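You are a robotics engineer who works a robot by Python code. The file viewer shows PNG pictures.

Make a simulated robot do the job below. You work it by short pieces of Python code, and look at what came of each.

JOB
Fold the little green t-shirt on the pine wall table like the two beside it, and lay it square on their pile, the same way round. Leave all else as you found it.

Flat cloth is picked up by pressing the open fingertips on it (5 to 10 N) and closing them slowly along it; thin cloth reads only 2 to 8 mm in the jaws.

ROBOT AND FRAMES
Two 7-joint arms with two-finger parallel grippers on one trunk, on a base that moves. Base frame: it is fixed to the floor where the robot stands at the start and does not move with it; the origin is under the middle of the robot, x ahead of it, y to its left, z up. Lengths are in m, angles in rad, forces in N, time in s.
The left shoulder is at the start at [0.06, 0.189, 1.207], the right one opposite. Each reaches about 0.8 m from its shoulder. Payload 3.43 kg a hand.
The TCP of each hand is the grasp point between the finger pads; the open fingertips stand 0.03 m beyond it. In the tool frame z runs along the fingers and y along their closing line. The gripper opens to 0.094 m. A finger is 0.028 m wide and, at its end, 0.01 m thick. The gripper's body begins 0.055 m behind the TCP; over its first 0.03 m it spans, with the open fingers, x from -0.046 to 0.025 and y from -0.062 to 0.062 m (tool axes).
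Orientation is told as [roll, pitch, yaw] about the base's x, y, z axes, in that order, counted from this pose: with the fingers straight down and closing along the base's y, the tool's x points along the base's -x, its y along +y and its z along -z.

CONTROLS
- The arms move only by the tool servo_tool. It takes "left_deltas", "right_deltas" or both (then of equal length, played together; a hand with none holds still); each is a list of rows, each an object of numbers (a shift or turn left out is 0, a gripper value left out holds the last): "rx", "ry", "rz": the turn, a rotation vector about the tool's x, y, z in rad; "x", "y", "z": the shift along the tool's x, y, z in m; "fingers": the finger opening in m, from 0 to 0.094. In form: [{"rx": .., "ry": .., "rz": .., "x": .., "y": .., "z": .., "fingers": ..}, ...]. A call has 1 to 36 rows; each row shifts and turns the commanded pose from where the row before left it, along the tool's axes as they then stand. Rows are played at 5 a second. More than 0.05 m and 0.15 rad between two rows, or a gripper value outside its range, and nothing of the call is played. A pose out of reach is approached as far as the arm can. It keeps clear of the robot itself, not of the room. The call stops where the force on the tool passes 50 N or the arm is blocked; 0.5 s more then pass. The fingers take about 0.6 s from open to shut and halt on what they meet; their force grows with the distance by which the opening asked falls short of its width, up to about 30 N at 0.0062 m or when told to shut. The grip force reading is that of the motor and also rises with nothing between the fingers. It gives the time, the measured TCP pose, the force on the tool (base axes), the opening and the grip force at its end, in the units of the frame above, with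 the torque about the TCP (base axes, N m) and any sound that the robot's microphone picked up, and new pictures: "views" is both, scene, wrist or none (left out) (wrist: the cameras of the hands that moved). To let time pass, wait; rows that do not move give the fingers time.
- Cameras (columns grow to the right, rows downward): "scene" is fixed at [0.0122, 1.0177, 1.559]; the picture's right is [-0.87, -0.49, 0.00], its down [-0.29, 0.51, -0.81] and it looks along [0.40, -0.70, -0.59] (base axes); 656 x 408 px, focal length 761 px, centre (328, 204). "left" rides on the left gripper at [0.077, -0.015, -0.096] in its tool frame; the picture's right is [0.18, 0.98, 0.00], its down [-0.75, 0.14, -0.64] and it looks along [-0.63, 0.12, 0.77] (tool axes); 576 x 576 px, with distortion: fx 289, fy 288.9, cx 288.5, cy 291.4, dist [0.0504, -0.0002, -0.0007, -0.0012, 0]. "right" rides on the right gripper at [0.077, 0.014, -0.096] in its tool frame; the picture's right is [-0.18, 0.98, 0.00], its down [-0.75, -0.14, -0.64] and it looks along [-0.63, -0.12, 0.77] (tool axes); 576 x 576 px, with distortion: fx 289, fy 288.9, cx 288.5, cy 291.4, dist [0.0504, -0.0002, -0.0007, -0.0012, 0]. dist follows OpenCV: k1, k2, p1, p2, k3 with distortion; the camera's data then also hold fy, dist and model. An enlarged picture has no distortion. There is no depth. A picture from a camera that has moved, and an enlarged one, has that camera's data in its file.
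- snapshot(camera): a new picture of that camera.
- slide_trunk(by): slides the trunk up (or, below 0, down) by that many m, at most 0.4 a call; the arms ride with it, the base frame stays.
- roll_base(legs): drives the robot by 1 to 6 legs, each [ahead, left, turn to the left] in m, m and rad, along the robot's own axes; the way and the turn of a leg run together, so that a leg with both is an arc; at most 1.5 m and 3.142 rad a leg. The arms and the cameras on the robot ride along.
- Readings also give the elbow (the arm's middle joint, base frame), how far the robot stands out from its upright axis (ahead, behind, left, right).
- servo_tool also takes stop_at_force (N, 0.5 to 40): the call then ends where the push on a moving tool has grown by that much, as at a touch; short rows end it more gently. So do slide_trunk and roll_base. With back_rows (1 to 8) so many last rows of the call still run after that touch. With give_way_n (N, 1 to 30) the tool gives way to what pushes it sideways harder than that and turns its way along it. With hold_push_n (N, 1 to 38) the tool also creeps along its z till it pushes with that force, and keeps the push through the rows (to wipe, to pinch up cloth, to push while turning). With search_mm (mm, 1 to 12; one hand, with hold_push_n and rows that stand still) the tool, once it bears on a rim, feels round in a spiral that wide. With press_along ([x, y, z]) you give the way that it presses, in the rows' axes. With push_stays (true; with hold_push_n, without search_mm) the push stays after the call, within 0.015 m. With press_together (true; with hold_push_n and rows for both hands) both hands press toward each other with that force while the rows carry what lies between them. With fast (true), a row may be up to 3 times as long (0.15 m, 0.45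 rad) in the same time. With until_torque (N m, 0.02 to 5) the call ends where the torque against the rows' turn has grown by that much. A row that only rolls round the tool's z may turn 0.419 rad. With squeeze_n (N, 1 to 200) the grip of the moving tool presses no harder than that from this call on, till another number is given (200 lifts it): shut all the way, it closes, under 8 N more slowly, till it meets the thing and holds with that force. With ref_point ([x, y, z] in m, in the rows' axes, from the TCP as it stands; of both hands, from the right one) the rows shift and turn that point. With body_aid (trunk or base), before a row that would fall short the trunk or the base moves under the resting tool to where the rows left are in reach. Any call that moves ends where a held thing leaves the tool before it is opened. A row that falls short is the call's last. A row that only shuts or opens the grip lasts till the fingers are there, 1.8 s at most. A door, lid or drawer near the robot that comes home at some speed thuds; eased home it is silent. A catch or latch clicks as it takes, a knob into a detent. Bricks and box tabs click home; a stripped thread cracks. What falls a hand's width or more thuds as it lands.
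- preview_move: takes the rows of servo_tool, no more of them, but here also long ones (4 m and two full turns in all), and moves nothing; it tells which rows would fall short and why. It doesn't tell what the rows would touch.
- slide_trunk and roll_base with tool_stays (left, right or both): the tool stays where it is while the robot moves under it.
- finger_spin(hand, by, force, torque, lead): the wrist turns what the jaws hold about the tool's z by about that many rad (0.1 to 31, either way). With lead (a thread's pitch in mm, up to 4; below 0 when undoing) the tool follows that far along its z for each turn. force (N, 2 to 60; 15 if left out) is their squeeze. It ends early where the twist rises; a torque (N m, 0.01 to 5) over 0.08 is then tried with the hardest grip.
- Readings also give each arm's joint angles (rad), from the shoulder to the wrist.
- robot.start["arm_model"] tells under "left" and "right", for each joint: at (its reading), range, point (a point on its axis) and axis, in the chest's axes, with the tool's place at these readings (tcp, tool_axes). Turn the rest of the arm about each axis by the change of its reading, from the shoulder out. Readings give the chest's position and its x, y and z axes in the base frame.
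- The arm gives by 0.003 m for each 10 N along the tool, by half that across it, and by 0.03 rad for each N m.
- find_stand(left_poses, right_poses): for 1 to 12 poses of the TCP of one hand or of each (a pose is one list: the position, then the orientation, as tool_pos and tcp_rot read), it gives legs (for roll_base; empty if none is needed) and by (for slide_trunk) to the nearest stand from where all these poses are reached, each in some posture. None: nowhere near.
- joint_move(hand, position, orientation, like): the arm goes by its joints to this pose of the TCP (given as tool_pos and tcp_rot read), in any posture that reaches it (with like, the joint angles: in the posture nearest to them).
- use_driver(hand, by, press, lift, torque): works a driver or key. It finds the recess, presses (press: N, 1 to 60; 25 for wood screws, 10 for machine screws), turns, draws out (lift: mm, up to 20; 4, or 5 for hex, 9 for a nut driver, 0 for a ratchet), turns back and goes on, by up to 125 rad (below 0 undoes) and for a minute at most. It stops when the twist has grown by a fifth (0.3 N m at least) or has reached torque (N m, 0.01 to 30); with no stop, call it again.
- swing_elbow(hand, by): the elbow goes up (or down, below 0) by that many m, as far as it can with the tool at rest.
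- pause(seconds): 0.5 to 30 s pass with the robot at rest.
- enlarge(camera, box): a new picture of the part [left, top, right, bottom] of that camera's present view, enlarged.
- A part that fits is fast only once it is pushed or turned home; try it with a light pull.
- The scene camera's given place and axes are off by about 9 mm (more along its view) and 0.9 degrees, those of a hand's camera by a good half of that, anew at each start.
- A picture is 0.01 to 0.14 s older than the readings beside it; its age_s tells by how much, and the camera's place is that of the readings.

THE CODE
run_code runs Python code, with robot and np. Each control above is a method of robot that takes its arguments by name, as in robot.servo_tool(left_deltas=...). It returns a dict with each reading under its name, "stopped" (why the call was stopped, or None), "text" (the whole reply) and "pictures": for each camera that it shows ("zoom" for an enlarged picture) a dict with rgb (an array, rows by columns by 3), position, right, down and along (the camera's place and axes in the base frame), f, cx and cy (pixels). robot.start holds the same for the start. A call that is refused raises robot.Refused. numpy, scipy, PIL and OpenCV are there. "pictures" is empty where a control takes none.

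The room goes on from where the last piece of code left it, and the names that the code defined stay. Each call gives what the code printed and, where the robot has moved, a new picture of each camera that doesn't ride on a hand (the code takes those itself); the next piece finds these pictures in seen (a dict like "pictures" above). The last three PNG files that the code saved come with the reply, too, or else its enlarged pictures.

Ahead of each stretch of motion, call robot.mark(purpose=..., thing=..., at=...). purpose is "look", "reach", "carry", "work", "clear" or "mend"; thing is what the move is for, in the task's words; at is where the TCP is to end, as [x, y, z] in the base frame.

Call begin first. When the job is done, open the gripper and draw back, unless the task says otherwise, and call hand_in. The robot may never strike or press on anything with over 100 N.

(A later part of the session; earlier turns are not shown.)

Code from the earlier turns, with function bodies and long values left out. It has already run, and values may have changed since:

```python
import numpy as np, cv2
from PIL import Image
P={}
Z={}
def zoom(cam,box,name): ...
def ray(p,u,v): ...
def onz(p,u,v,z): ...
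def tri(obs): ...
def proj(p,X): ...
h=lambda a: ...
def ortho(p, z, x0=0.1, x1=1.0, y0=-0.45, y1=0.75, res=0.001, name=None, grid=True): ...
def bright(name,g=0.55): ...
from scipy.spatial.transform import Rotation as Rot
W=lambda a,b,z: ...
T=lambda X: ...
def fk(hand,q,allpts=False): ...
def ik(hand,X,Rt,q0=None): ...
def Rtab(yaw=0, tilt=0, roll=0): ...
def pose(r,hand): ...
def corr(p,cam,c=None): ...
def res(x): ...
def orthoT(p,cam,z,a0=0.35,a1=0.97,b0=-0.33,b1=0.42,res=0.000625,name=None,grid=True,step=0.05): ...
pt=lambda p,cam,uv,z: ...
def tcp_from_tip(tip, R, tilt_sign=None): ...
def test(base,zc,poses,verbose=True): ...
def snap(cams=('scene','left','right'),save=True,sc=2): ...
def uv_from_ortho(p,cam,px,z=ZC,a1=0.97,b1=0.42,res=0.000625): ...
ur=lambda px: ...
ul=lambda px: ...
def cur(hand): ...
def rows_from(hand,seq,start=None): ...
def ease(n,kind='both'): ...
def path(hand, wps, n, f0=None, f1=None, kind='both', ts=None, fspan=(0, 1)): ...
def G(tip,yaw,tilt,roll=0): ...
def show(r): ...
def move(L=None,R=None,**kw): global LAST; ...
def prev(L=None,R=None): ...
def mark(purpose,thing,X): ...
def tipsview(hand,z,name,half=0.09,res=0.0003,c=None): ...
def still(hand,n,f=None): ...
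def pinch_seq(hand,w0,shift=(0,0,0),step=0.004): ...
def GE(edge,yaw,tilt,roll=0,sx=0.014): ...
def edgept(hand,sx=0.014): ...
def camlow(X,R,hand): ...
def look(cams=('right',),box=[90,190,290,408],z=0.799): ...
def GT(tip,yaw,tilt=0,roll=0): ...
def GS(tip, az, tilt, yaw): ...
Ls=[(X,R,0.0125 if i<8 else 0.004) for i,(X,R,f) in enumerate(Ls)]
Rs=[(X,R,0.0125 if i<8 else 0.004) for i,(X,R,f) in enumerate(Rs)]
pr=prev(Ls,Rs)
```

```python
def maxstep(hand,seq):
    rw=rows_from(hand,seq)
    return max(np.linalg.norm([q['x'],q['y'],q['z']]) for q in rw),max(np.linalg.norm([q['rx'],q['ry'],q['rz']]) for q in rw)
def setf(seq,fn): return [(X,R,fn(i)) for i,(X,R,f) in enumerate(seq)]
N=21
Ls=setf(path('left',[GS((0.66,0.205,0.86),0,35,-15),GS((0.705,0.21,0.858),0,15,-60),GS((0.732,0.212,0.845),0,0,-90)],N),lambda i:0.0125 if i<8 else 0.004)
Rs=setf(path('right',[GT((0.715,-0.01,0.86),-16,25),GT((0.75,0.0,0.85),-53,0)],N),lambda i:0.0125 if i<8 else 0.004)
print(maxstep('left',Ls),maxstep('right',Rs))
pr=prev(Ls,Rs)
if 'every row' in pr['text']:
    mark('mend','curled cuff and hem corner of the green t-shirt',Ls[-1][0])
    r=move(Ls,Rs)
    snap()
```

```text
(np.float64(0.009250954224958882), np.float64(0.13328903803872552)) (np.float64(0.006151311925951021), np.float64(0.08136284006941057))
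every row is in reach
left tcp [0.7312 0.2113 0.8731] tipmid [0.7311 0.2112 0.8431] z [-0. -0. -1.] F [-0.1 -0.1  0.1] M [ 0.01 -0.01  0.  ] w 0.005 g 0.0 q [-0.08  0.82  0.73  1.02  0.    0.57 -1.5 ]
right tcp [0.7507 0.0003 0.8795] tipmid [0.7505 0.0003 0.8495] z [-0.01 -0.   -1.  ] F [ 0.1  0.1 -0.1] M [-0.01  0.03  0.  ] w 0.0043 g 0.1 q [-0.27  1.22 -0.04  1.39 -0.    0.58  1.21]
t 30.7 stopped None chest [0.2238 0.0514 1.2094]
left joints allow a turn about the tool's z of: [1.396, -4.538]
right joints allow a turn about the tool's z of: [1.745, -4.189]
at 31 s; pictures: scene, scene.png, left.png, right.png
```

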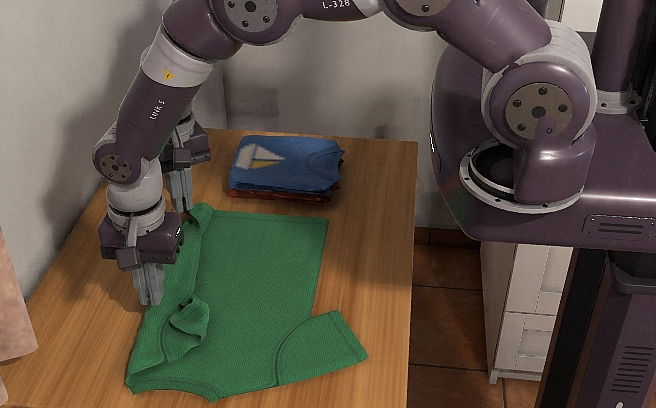

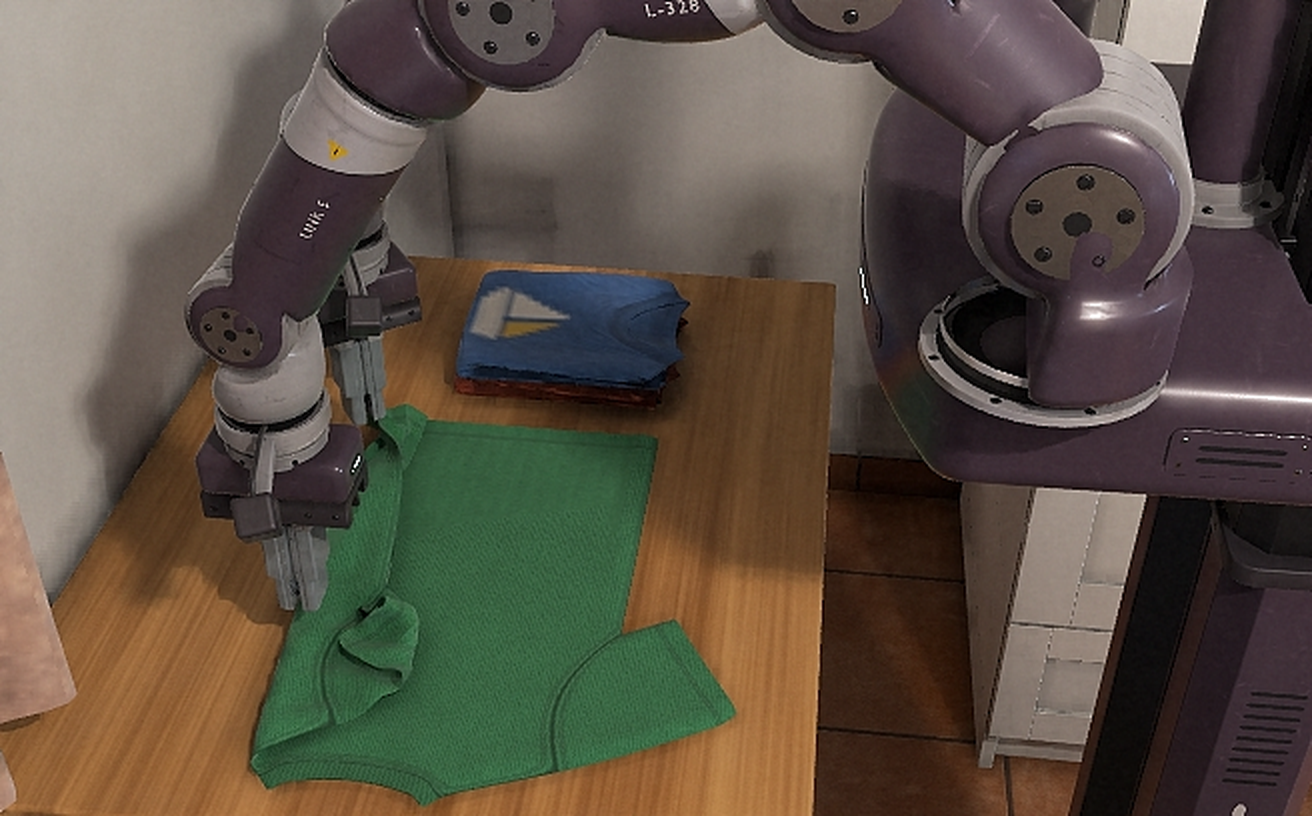

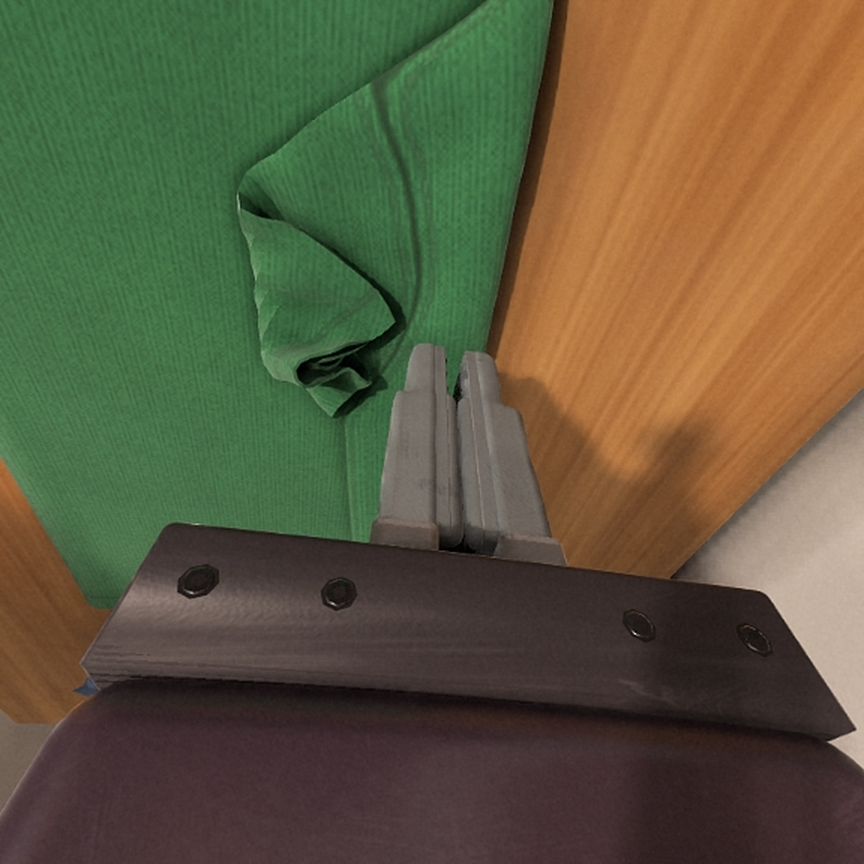

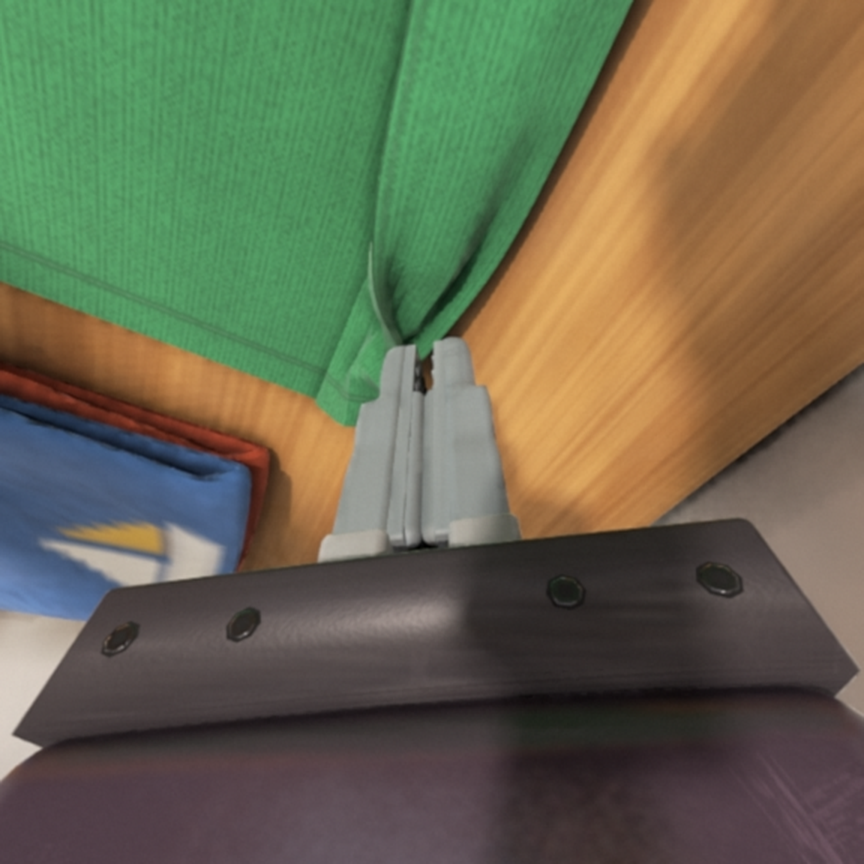

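```python
a=tipsview('left',0.803,None,c=(0.69,0.21));b=tipsview('right',0.803,None,c=(0.73,-0.01))
n=min(len(a),len(b));Image.fromarray(np.hstack([a[:n],b[:n]])).save('tips.png')
zoom('scene',[160,190,240,260],'z2')
zoom('right',[190,140,350,300],'z3')
```

```text
z2 (408, 656, 3) {'position': array([0.0122, 1.0177, 1.559 ]), 'right': array([-0.8714, -0.4906,  0.    ]), 'down': array([-0.2891,  0.5134, -0.808 ]), 'along': array([ 0.3964, -0.7041, -0.5892]), 'f': 4437.5, 'cx': 1074.1, 'cy': 81.6, 'age_s': 0.084}
z3 (576, 576, 3) {'position': array([0.6314, 0.3446, 0.9751]), 'right': array([ 0.6501,  0.7598, -0.0064]), 'down': array([ 0.5851, -0.4953,  0.6422]), 'along': array([ 0.4848, -0.4212, -0.7665]), 'f': 1045.0, 'cx': 353.7, 'cy': 542.1, 'age_s': 0.043}
at 31 s; pictures: tips.png, z2.png, z3.png
```

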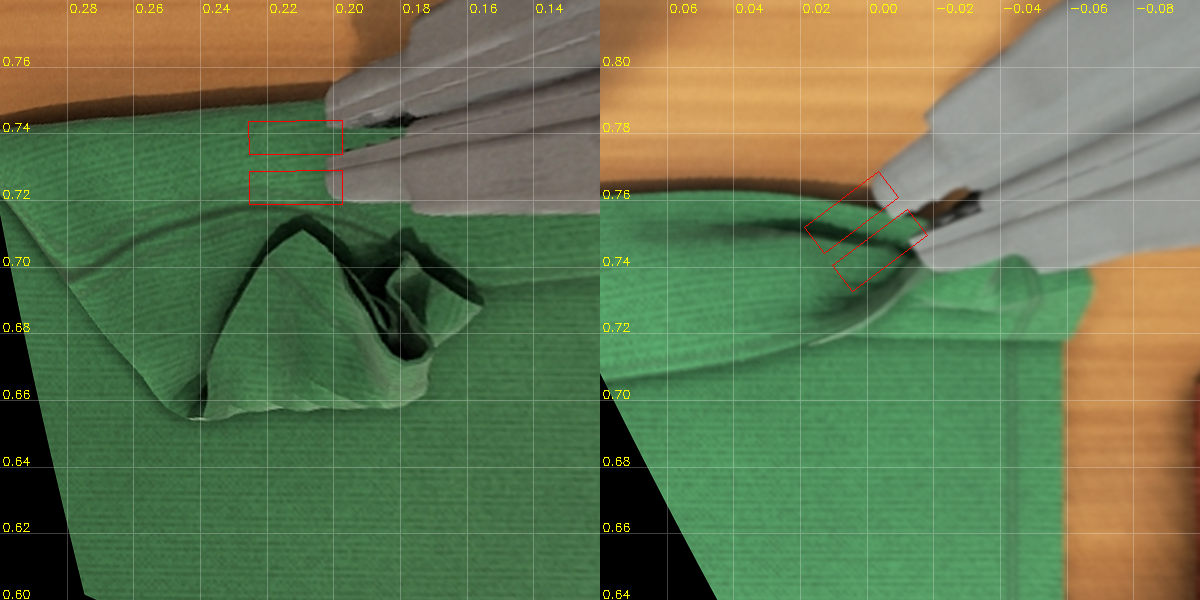

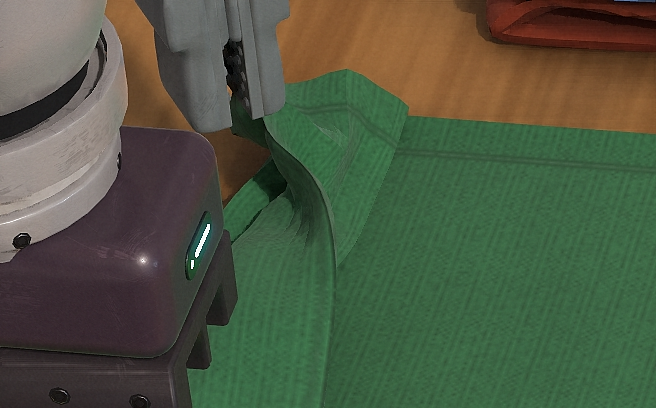

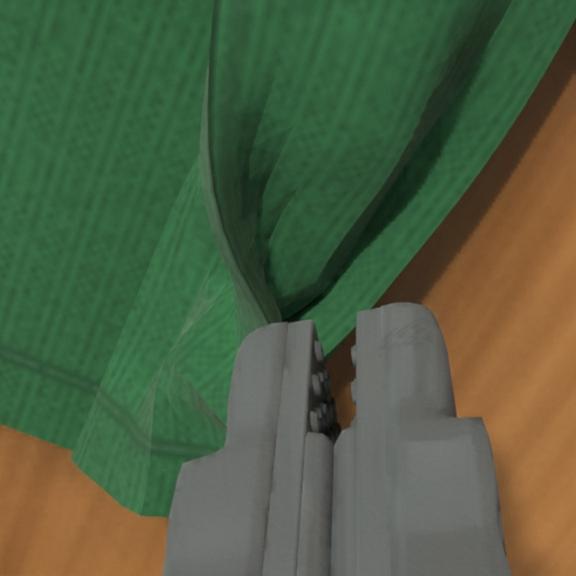

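```python
Ls=path('left',[GT((0.732,0.206,0.807),-90,0,-4)],6)
Rs=path('right',[GT((0.746,0.016,0.83),-40,0,-4),GT((0.746,0.016,0.808),-37,0,-4)],6)
mark('mend','curled cuff and hem corner of the green t-shirt',Ls[-1][0])
r=move(Ls,Rs)
r=move(still('left',4),still('right',4),hold_push_n=4)
snap(save=False);Image.fromarray(np.hstack([P[c]['rgb'] for c in('left','right')])).save('hands.png')
```

```text
left tcp [0.7338 0.206  0.8376] tipmid [0.7318 0.2059 0.8077] z [-0.07 -0.   -1.  ] F [-0.4  0.2 -0.1] M [-0.01 -0.05  0.  ] w 0.005 g 0.1 q [-0.09  1.    0.65  0.9   0.01  0.66 -1.51]
right tcp [0.7477 0.0179 0.8383] tipmid [0.7465 0.0162 0.8084] z [-0.04 -0.06 -1.  ] F [ 0.1 -0.1  0.2] M [0.01 0.01 0.  ] w 0.0043 g 0.0 q [-0.33  1.36 -0.05  1.23 -0.07  0.65  1.04]
t 32.5 stopped None chest [0.2236 0.0515 1.2094]
left joints allow a turn about the tool's z of: [1.396, -4.363]
right joints allow a turn about the tool's z of: [1.92, -4.014]
left tcp [0.7337 0.2069 0.8317] tipmid [0.7315 0.2068 0.8018] z [-0.07 -0.   -1.  ] F [-0.3 -0.3  0.8] M [ 0.   -0.04  0.  ] w 0.004 g 0.1 q [-0.09  1.02  0.65  0.89  0.01  0.66 -1.51]
right tcp [0.7473 0.0175 0.8326] tipmid [0.7461 0.0158 0.8027] z [-0.04 -0.06 -1.  ] F [ 0.1 -0.1  0.7] M [0.01 0.03 0.  ] w 0.0043 g 0.3 q [-0.33  1.38 -0.05  1.22 -0.07  0.65  1.04]
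t 33.6 stopped None chest [0.2237 0.0515 1.2095]
left joints allow a turn about the tool's z of: [1.396, -4.363]
right joints allow a turn about the tool's z of: [1.92, -4.014]
at 34 s; pictures: scene, hands.png
```

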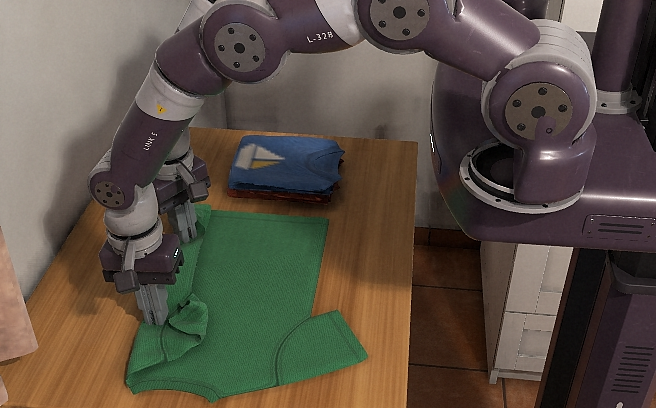

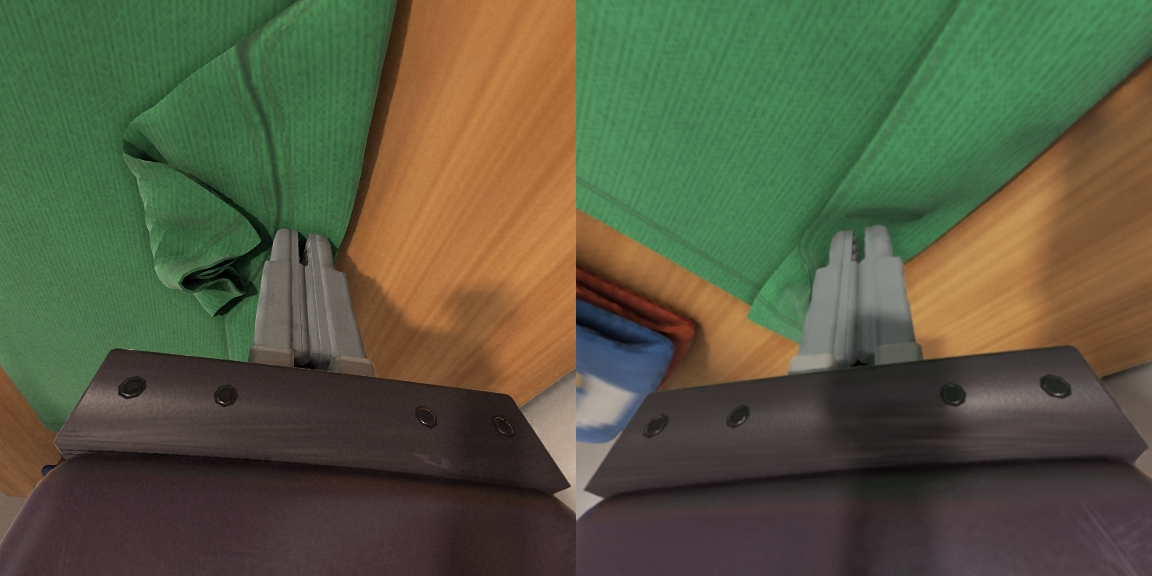

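```python
def spread_seq(hand,w0,w1,pin=+1,lead=3,step=0.0085):
    X,R=cur(hand);n=int(np.ceil((w1-w0)/step));ws=np.linspace(w0,w1,n+1)
    seq=[(X,R,None)]*lead
    for i in range(1,n+2):
        wa=ws[min(i,n)];wf=ws[i-1]
        seq.append((X-pin*R[:,1]*(wa-w0)/2,R,None if i==1 else float(wf)))
    return seq
Ls=spread_seq('left',0.004,0.094);Rs=spread_seq('right',0.004,0.094)
mark('mend','curled cuff and hem corner of the green t-shirt',Ls[-1][0])
r=move(Ls,Rs,hold_push_n=3)
look(('left','right'))
```

```text
left tcp [0.6881 0.2063 0.8298] tipmid [0.6862 0.2064 0.7999] z [-0.06  0.   -1.  ] F [0.4 0.2 2.5] M [-0.03 -0.16  0.  ] w 0.0939 g 0.0 q [-0.1   0.86  0.78  1.06  0.    0.5  -1.5 ]
right tcp [ 0.7202 -0.0187  0.835 ] tipmid [ 0.7189 -0.0204  0.8051] z [-0.04 -0.06 -1.  ] F [ 0.1 -0.2  0. ] M [0.03 0.02 0.  ] w 0.0939 g 0.1 q [-0.27  1.26  0.03  1.4  -0.09  0.5   1.01]
t 37.4 stopped None chest [0.2234 0.0513 1.2095]
left joints allow a turn about the tool's z of: [1.396, -4.363]
right joints allow a turn about the tool's z of: [1.92, -4.014]
z1 (408, 656, 3) {'position': array([0.0122, 1.0177, 1.559 ]), 'right': array([-0.8714, -0.4906,  0.    ]), 'down': array([-0.2891,  0.5134, -0.808 ]), 'along': array([ 0.3964, -0.7041, -0.5892]), 'f': 1424.9, 'cx': 586.3, 'cy': 26.2, 'age_s': 0.074}
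at 37 s; pictures: scene, z1.png, t_s.png, hands.png
```

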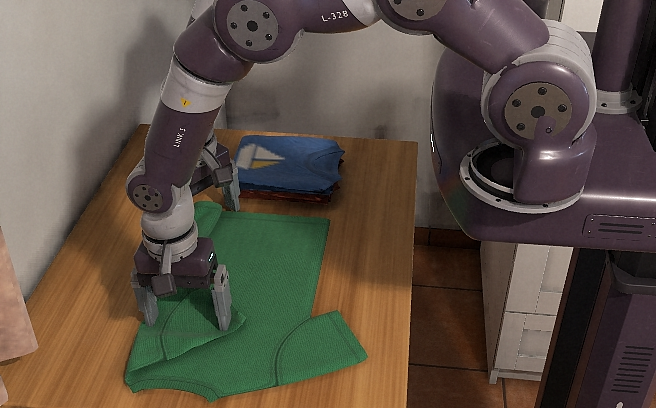

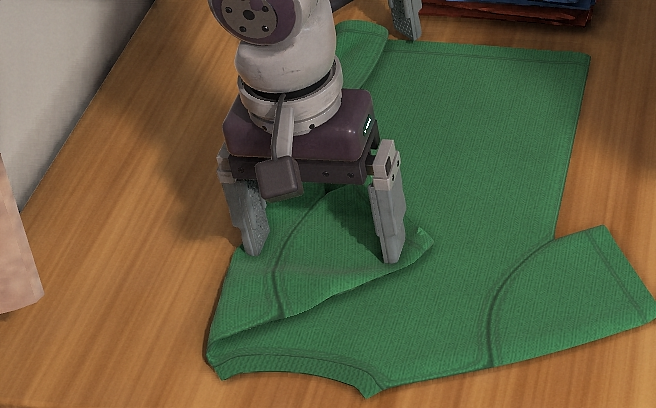

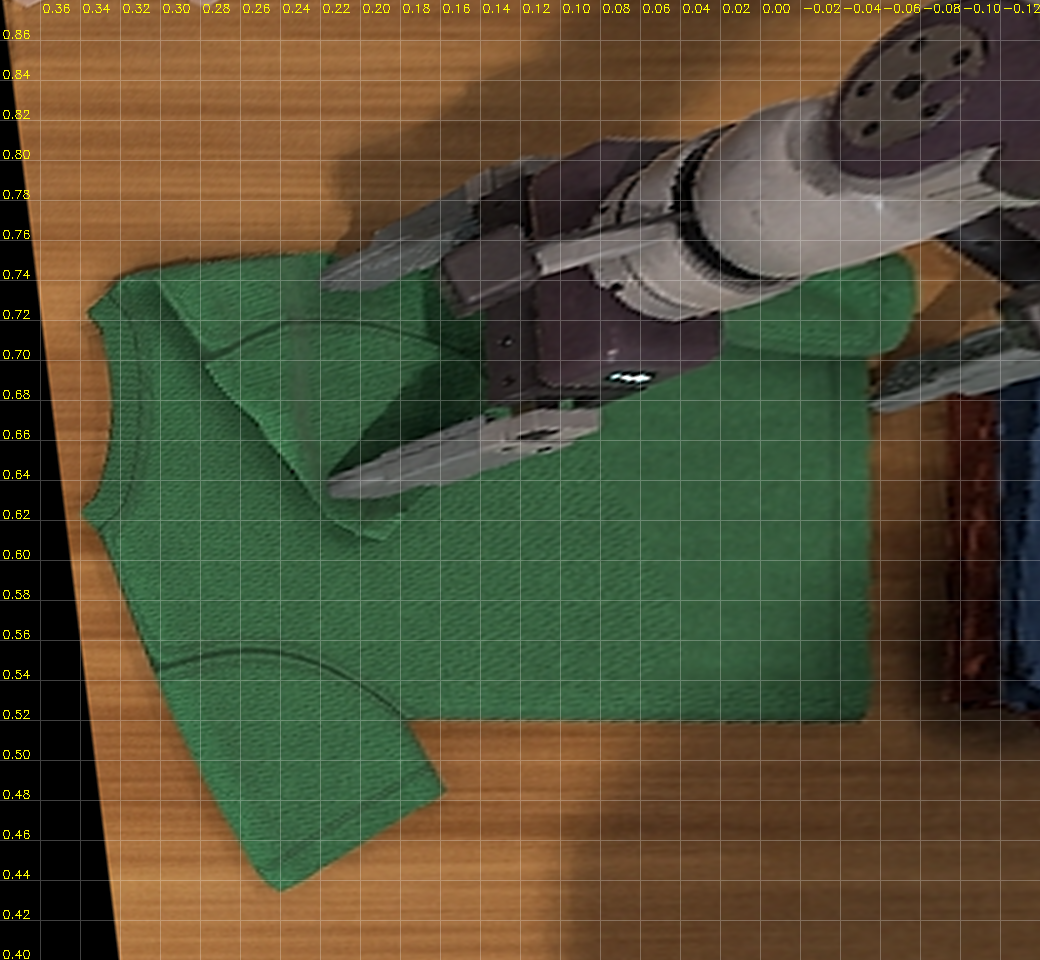

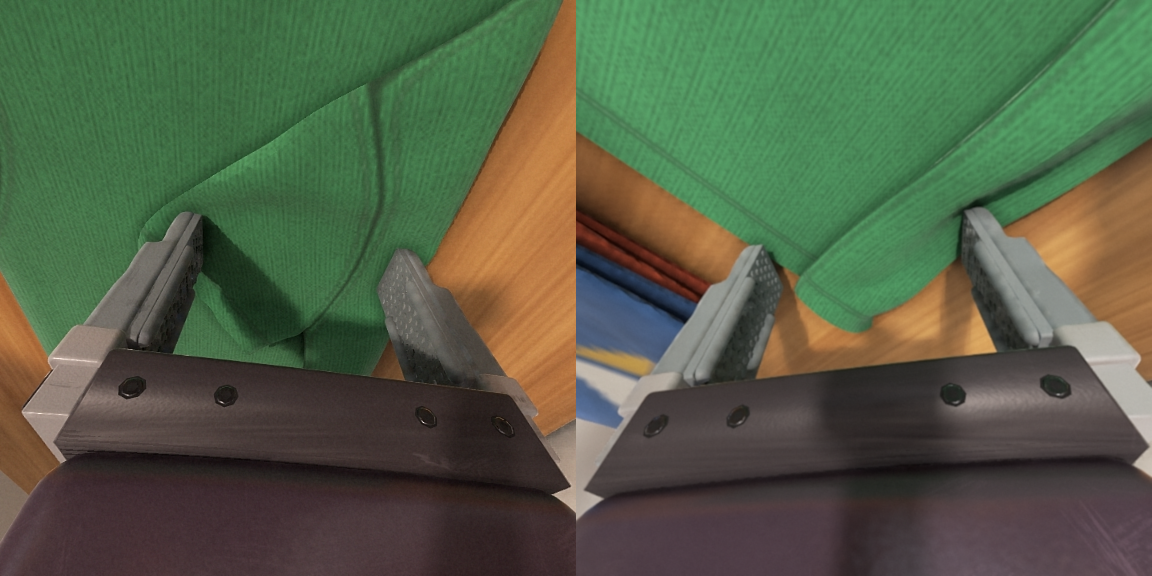

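```python
def tipm(hand):
    X,R=cur(hand);return X+R[:,2]*0.03
uN=np.array([0.852,0.523]);cuffN=np.array([0.4595,0.1985]);W0=0.035
Lc=cuffN+uN*(0.004+W0/2);Rc=np.array([0.52+0.004+W0/2,-0.038])
print(Lc,Rc)
tl,tr=tipm('left'),tipm('right')
N=14
Ls=path('left',[GT(tl+[-0.005,0,0.025],-90,0,-3),GT((0.58,0.21,0.845),-75),GT((*Lc,0.812),-58.5)],N,0.094,W0,fspan=(0.2,0.85))
Rs=path('right',[GT(tr+[-0.003,0.003,0.025],-40,0,-3),GT((0.62,-0.025,0.845),-68),GT((*Rc,0.814),-90)],N,0.094,W0,fspan=(0.2,0.85))
print(maxstep('left',Ls),maxstep('right',Rs))
L2=[(*GT((*Lc,0.794),-58.5),None),(*GT((0.53,0.219,0.86),-72),None),(*GT((0.586,0.219,0.88),-90),None),(*GT((0.68,0.219,0.81),-121),None)]
R2=[(*GT((*Rc,0.794),-90),None),(*GT((0.57,-0.038,0.81),-90),None),(*GT((0.586,-0.038,0.82),-90),None),(*GT((0.61,-0.038,0.805),-90),None)]
pr=prev(Ls+L2,Rs+R2)
```

```text
[0.4778 0.2097] [ 0.5415 -0.038 ]
(np.float64(0.02550917315434459), np.float64(0.057463251826025664)) (np.float64(0.023274424119082884), np.float64(0.09477132658658165))
every row is in reach
at 37 s; pictures: scene
```

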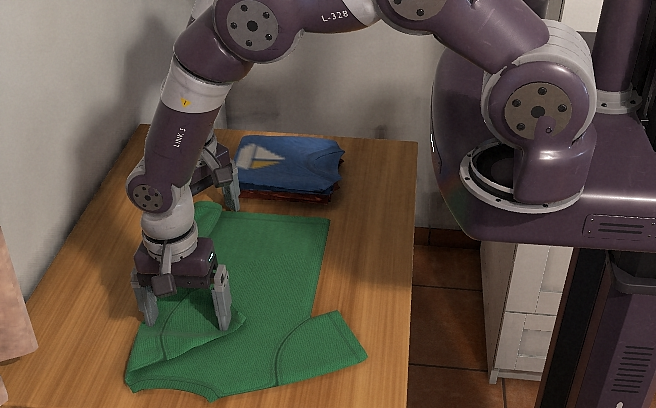

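```python
zoom('right',[180,170,420,350],'z1')
zoom('scene',[175,192,255,250],'z2')
Image.fromarray(tipsview('right',0.803,None,c=(0.72,-0.02))).save('tips.png')
```

```text
z1 (576, 576, 3) {'position': array([0.6004, 0.303 , 0.9293]), 'right': array([ 0.4169,  0.9061, -0.0717]), 'down': array([ 0.7082, -0.2744,  0.6505]), 'along': array([ 0.5697, -0.322 , -0.7561]), 'f': 699.8, 'cx': 260.4, 'cy': 362.7, 'age_s': 0.033}
z2 (408, 656, 3) {'position': array([0.0122, 1.0177, 1.559 ]), 'right': array([-0.8714, -0.4906,  0.    ]), 'down': array([-0.2891,  0.5134, -0.808 ]), 'along': array([ 0.3964, -0.7041, -0.5892]), 'f': 5355.6, 'cx': 1122.9, 'cy': 84.4, 'age_s': 0.074}
at 37 s; pictures: z1.png, z2.png, tips.png
```

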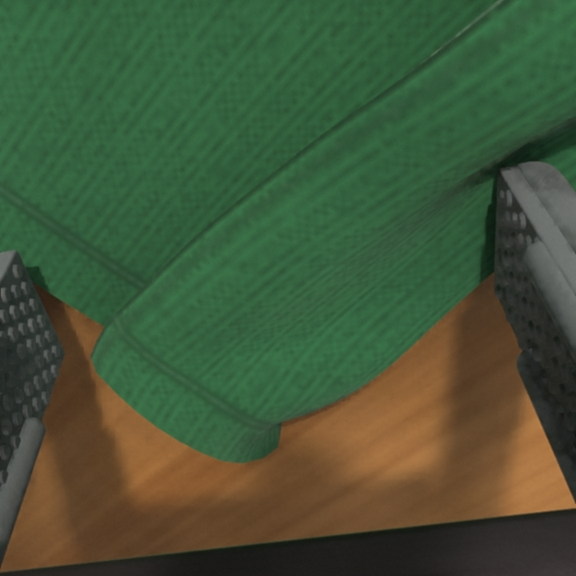

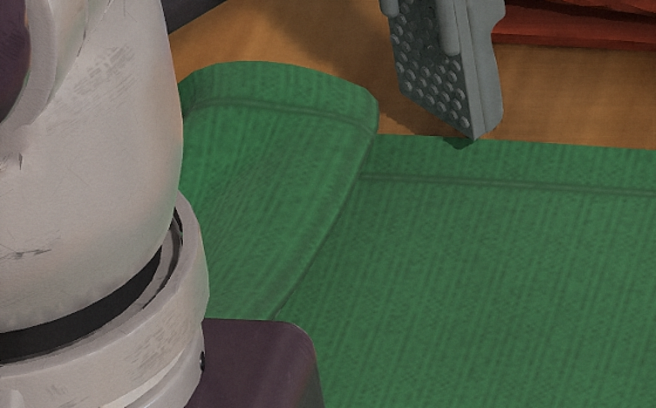

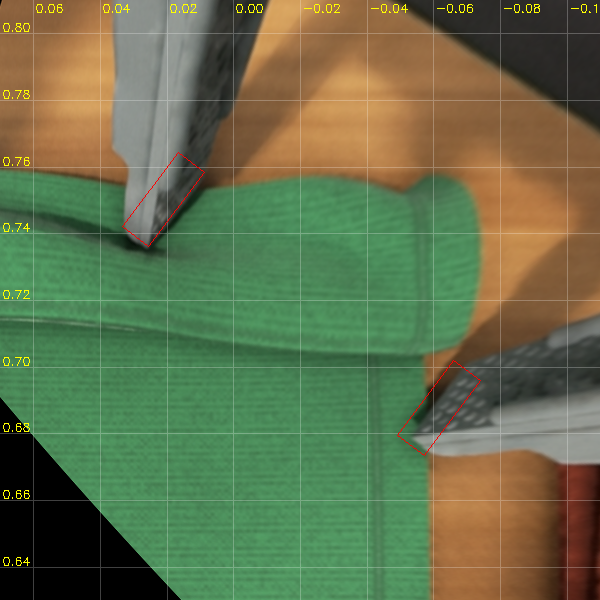

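```python
N=15
Ls=path('left',[GT(tl+[-0.005,0,0.025],-90,0,-3),GT((0.58,0.21,0.845),-75),GT((*Lc,0.812),-58.5)],N,0.094,W0,fspan=(0.2,0.85))
Rs=path('right',[GT(tr+[0.002,0.004,0.028],-45,0,-3),GT((0.733,-0.028,0.84),-78),GT((0.735,-0.038,0.825),-90),GT((0.735,-0.038,0.803),-90)],N,0.094,0.014,fspan=(0.18,0.55))
Rs=setf(Rs,lambda i:max(0.014,Rs[i][2]))
print(maxstep('left',Ls),maxstep('right',Rs))
for X,R,f in Rs: print(np.round(X+R[:,2]*0.03,3),np.round(X+R@[0,-f/2-0.01,0.03],3),round(f,3))
pr=prev(Ls,Rs)
```

```text
(np.float64(0.024194809430754586), np.float64(0.05426504591849993)) (np.float64(0.008986894827798908), np.float64(0.12035488168065044))
[ 0.719 -0.019  0.81 ] [ 0.684 -0.064  0.814] 0.094
[ 0.719 -0.018  0.817] [ 0.683 -0.062  0.821] 0.094
[ 0.72  -0.017  0.825] [ 0.682 -0.06   0.829] 0.094
[ 0.721 -0.017  0.832] [ 0.683 -0.055  0.835] 0.088
[ 0.722 -0.017  0.835] [ 0.687 -0.047  0.837] 0.071
[ 0.724 -0.018  0.837] [ 0.694 -0.039  0.838] 0.053
[ 0.727 -0.02   0.838] [ 0.703 -0.033  0.839] 0.034
[ 0.73  -0.024  0.839] [ 0.714 -0.03   0.84 ] 0.015
[ 0.732 -0.027  0.84 ] [ 0.716 -0.031  0.84 ] 0.014
[ 0.734 -0.031  0.839] [ 0.717 -0.033  0.839] 0.014
[ 0.735 -0.035  0.833] [ 0.718 -0.037  0.833] 0.014
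[ 0.735 -0.038  0.827] [ 0.718 -0.038  0.827] 0.014
[ 0.735 -0.038  0.819] [ 0.718 -0.038  0.819] 0.014
[ 0.735 -0.038  0.81 ] [ 0.718 -0.038  0.81 ] 0.014
[ 0.735 -0.038  0.803] [ 0.718 -0.038  0.803] 0.014
every row is in reach
at 37 s; pictures: scene
```

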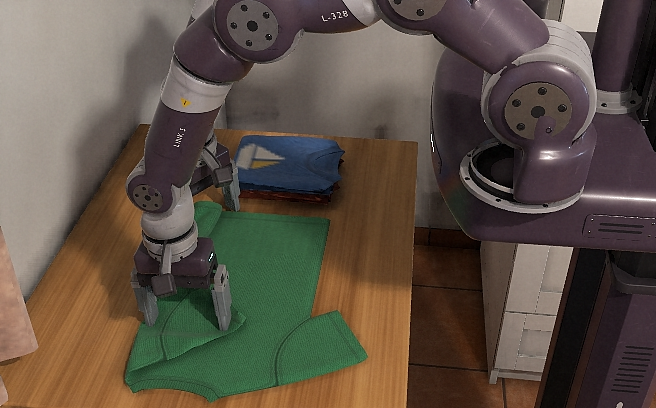

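```python
Rs=path('right',[GT(tr+[0.002,0.004,0.028],-45,0,-3),GT((0.736,-0.028,0.84),-78),GT((0.739,-0.038,0.825),-90),GT((0.739,-0.038,0.802),-90)],N,0.094,0.014,fspan=(0.18,0.55))
mark('work','press the far fold of the green t-shirt flat',Rs[-1][0])
r=move(Ls,Rs)
look(('left','right'))
```

```text
left tcp [0.4789 0.2087 0.8428] tipmid [0.4787 0.2087 0.8128] z [-0.01  0.   -1.  ] F [-0.3  0.   0. ] M [ 0.   -0.04  0.  ] w 0.0353 g 0.0 q [-0.18  0.31  1.29  1.68  0.02 -0.14 -0.88]
right tcp [ 0.7386 -0.0382  0.8325] tipmid [ 0.7387 -0.0382  0.8025] z [ 0.  0. -1.] F [ 0.3 -0.4  1.4] M [0.02 0.02 0.01] w 0.0124 g 0.0 q [-0.2   1.27  0.02  1.4   0.    0.45  1.78]
t 41.6 stopped None chest [0.2225 0.0512 1.2089]
left joints allow a turn about the tool's z of: [4.887, -6.283]
right joints allow a turn about the tool's z of: [1.222, -4.712]
z1 (408, 656, 3) {'position': array([0.0122, 1.0177, 1.559 ]), 'right': array([-0.8714, -0.4906,  0.    ]), 'down': array([-0.2891,  0.5134, -0.808 ]), 'along': array([ 0.3964, -0.7041, -0.5892]), 'f': 1424.9, 'cx': 586.3, 'cy': 26.2, 'age_s': 0.085}
at 42 s; pictures: scene, z1.png, t_s.png, hands.png
```

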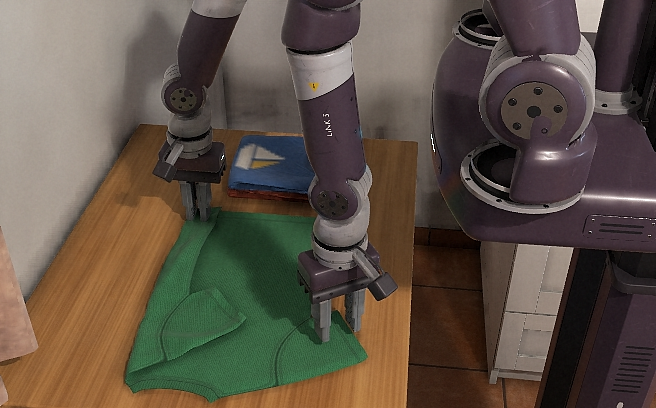

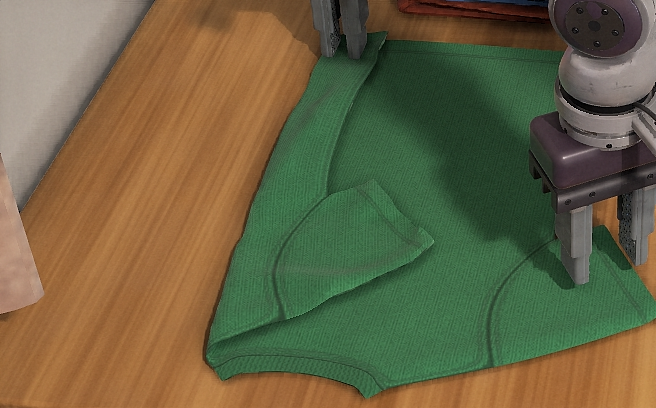

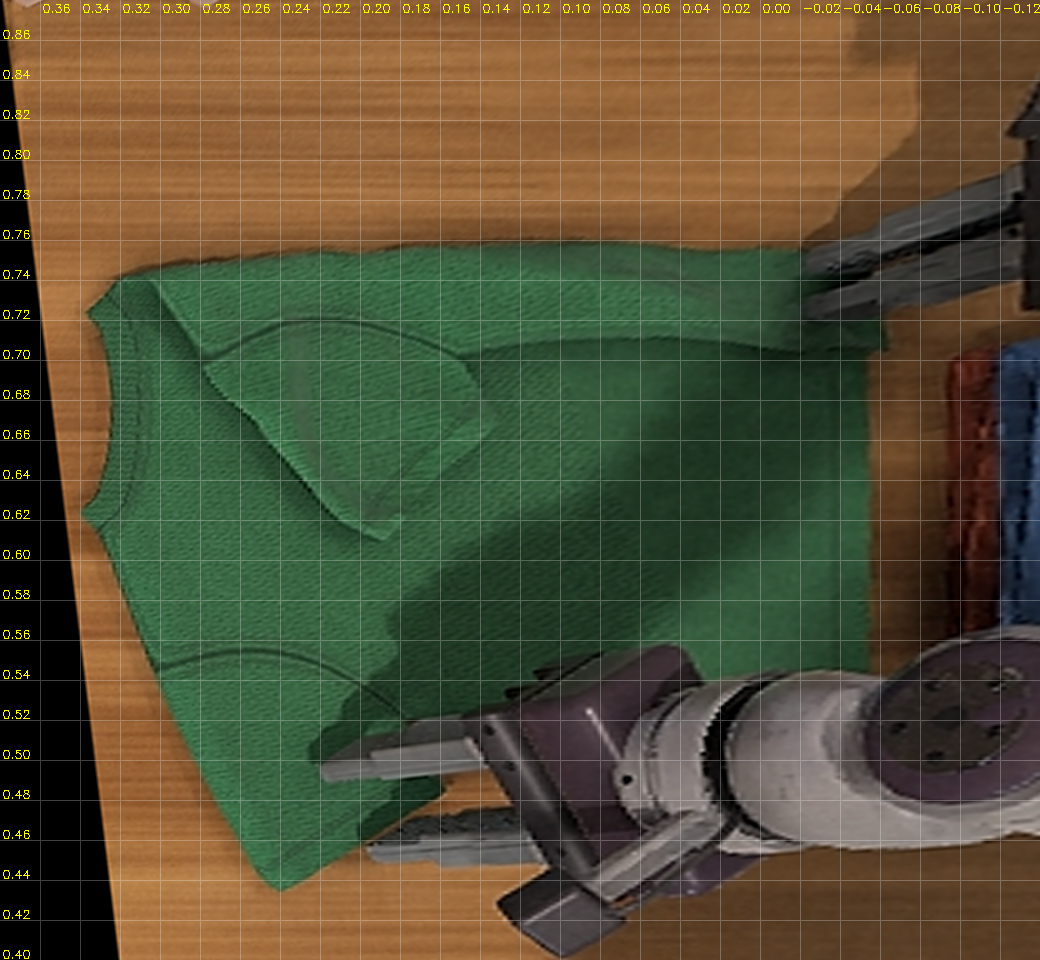

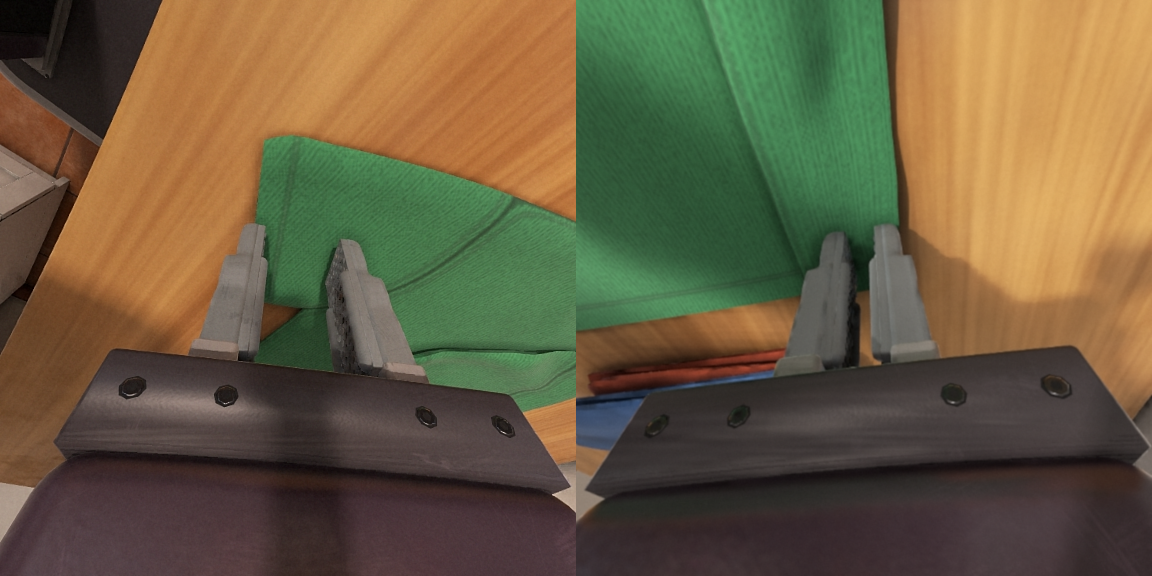

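```python
Rs=path('right',[GT((0.735,-0.038,0.822),-90),GT((0.64,-0.036,0.84),-90),GT((*Rc,0.814),-90)],10,0.0124,W0,fspan=(0.2,0.8))
print(maxstep('right',Rs))
mark('reach','near hem corner of the green t-shirt',Rs[-1][0])
r=move(None,Rs)
snap(save=False)
a=tipsview('left',0.795,None);b=tipsview('right',0.797,None)
n=min(len(a),len(b));Image.fromarray(np.hstack([a[:n],b[:n]])).save('tips.png')
zoom('scene',[160,192,280,270],'z2')
```

```text
(np.float64(0.03401541181872859), np.float64(0.0029671619568178804))
left tcp [0.4787 0.2087 0.8432] tipmid [0.4786 0.2088 0.8132] z [-0.01  0.   -1.  ] F [-0.4  0.1  0. ] M [-0.01 -0.05  0.  ] w 0.0353 g 0.1 q [-0.18  0.31  1.29  1.68  0.02 -0.13 -0.88]
right tcp [ 0.5414 -0.0379  0.8441] tipmid [ 0.5414 -0.0378  0.8141] z [-0.  0. -1.] F [0.4 0.1 0.6] M [-0.01  0.04  0.  ] w 0.0335 g 0.1 q [-0.35  0.91  0.35  2.05 -0.02 -0.17  1.96]
t 44.4 stopped None chest [0.222  0.0512 1.2089]
right joints allow a turn about the tool's z of: [1.047, -4.887]
z2 (408, 656, 3) {'position': array([0.0122, 1.0177, 1.559 ]), 'right': array([-0.8714, -0.4906,  0.    ]), 'down': array([-0.2891,  0.5134, -0.808 ]), 'along': array([ 0.3964, -0.7041, -0.5892]), 'f': 3982.4, 'cx': 892.9, 'cy': 62.8, 'age_s': 0.074}
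at 44 s; pictures: scene, tips.png, z2.png
```

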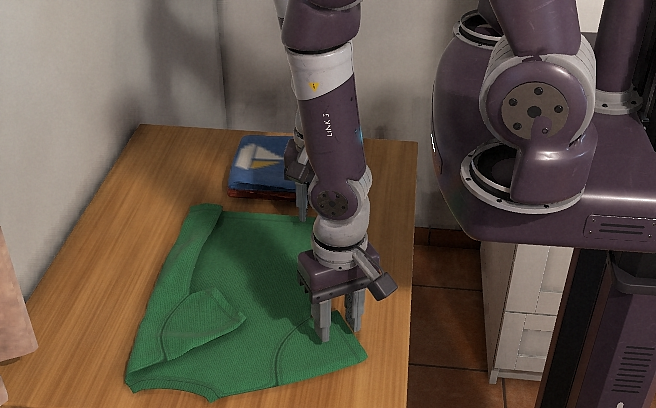

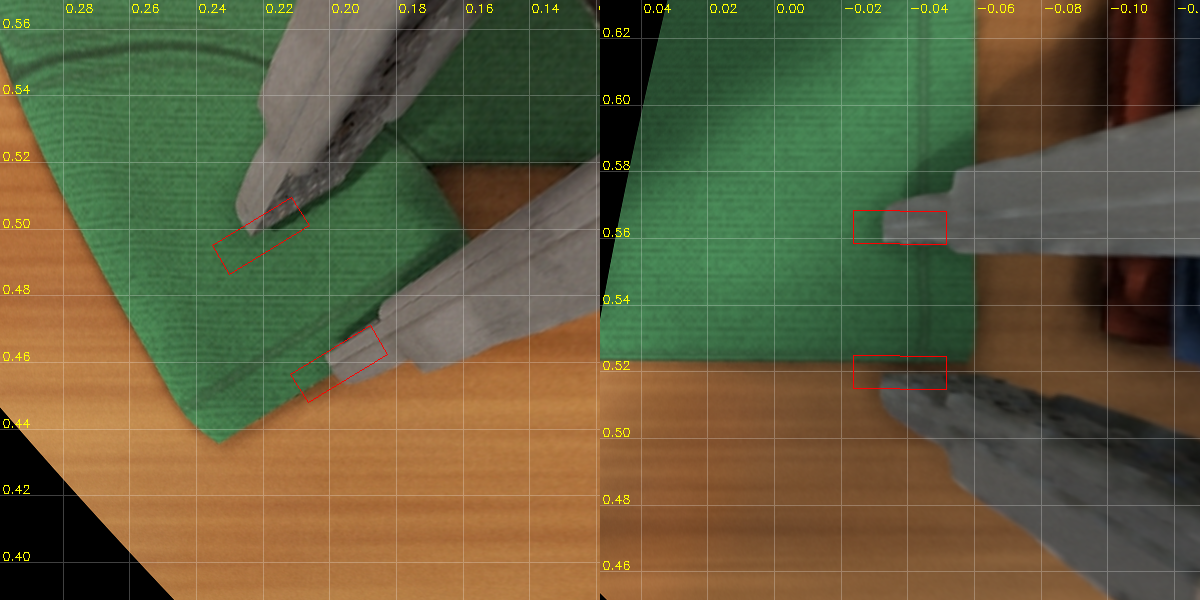

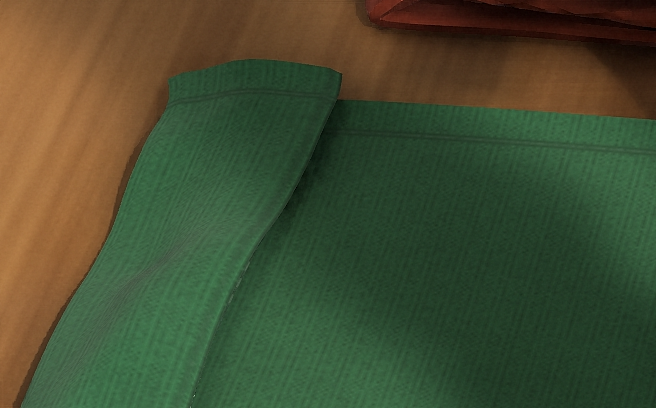

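```python
Ls=path('left',[GT((0.4785,0.2095,0.798),-58.5)],3);Rs=path('right',[GT((0.5445,-0.041,0.80),-90)],3)
mark('reach','near sleeve and hem corner of the green t-shirt',Ls[-1][0])
r=move(Ls,Rs)
r=move(still('left',5),still('right',5),hold_push_n=6)
```

```text
left tcp [0.479  0.2095 0.828 ] tipmid [0.4789 0.2093 0.798 ] z [-0.   -0.01 -1.  ] F [-0.1  0.   0.1] M [ 0.01 -0.01  0.  ] w 0.0353 g 0.0 q [-0.16  0.37  1.31  1.63 -0.04 -0.16 -0.83]
right tcp [ 0.5443 -0.0406  0.8298] tipmid [ 0.5442 -0.0408  0.7998] z [-0.   -0.01 -1.  ] F [-0.  -0.1 -0.2] M [0.02 0.   0.01] w 0.0335 g 0.0 q [-0.34  0.96  0.35  2.01  0.02 -0.18  1.9 ]
t 45.5 stopped None chest [0.2221 0.0514 1.2089]
left joints allow a turn about the tool's z of: [4.887, -3.84]
right joints allow a turn about the tool's z of: [1.047, -4.887]
left tcp [0.4788 0.2101 0.8239] tipmid [0.4786 0.21   0.7939] z [-0.   -0.01 -1.  ] F [ 0.1 -0.1  5.1] M [-0.   -0.01 -0.01] w 0.0353 g 0.0 q [-0.16  0.39  1.31  1.61 -0.04 -0.16 -0.83]
right tcp [ 0.5449 -0.0407  0.8244] tipmid [ 0.5449 -0.0409  0.7944] z [ 0. -0. -1.] F [ 0.4 -0.9  6.2] M [-0.04 -0.1  -0.01] w 0.0335 g 0.1 q [-0.34  0.98  0.35  2.    0.03 -0.19  1.9 ]
t 46.7 stopped None chest [0.2218 0.0512 1.2092]
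left joints allow a turn about the tool's z of: [4.887, -3.84]
right joints allow a turn about the tool's z of: [1.047, -4.887]
at 47 s; pictures: scene
```

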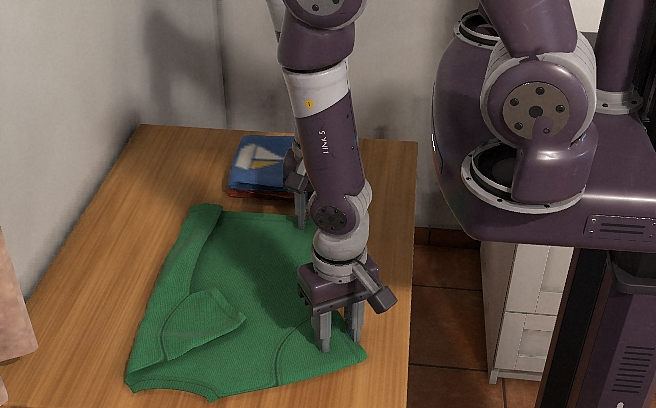

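```python
def pinch2(hand,w0,keep=0.9,step=0.004,roll=0,yaw=None,sg=1):
    X,R=cur(hand);tip=X+R[:,2]*0.03
    R2=R@Rot.from_euler('x',-roll,degrees=True).as_matrix();X=tip-R2[:,2]*0.03
    ydir=R[:,1].copy();ydir[2]=0
    ws=list(np.arange(w0-step,0.0115,-step))+[0.006,0.0,0.0,0.0]
    seq=[];prevw=None
    for w in ws:
        seq.append((X+sg*ydir*keep*(w0-max(w,0.005))/2,R2,prevw));prevw=float(w)
    return seq
Ls=pinch2('left',0.035);Rs=pinch2('right',0.035,roll=2)
print(Rs[0][1][:,1])
mark('work','pinch the near side of the green t-shirt',Ls[-1][0])
r=move(Ls,Rs,hold_push_n=6)
look(('left','right'),box=[180,190,380,408])
```

```text
[0.9994 0.0035 0.0349]
left tcp [0.4901 0.2174 0.824 ] tipmid [0.49   0.2171 0.794 ] z [-0.   -0.01 -1.  ] F [-1.  -0.6  5.1] M [0.02 0.   0.  ] w 0.0059 g 5.4 q [-0.12  0.4   1.29  1.59 -0.06 -0.13 -0.86]
right tcp [ 0.5565 -0.0408  0.8247] tipmid [ 0.5576 -0.0409  0.7947] z [ 0.04 -0.   -1.  ] F [-0.5 -0.6  5.7] M [-0.02 -0.03  0.  ] w 0.004 g 29.7 q [-0.34  0.98  0.35  1.98  0.09 -0.21  1.84]
t 53.9 stopped None chest [0.2215 0.0511 1.209 ]
left joints allow a turn about the tool's z of: [4.887, -3.84]
right joints allow a turn about the tool's z of: [3.84, -4.712]
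z1 (408, 656, 3) {'position': array([0.0122, 1.0177, 1.559 ]), 'right': array([-0.8714, -0.4906,  0.    ]), 'down': array([-0.2891,  0.5134, -0.808 ]), 'along': array([ 0.3964, -0.7041, -0.5892]), 'f': 1424.9, 'cx': 417.8, 'cy': 26.2, 'age_s': 0.087}
at 54 s; pictures: scene, z1.png, t_s.png, hands.png
```

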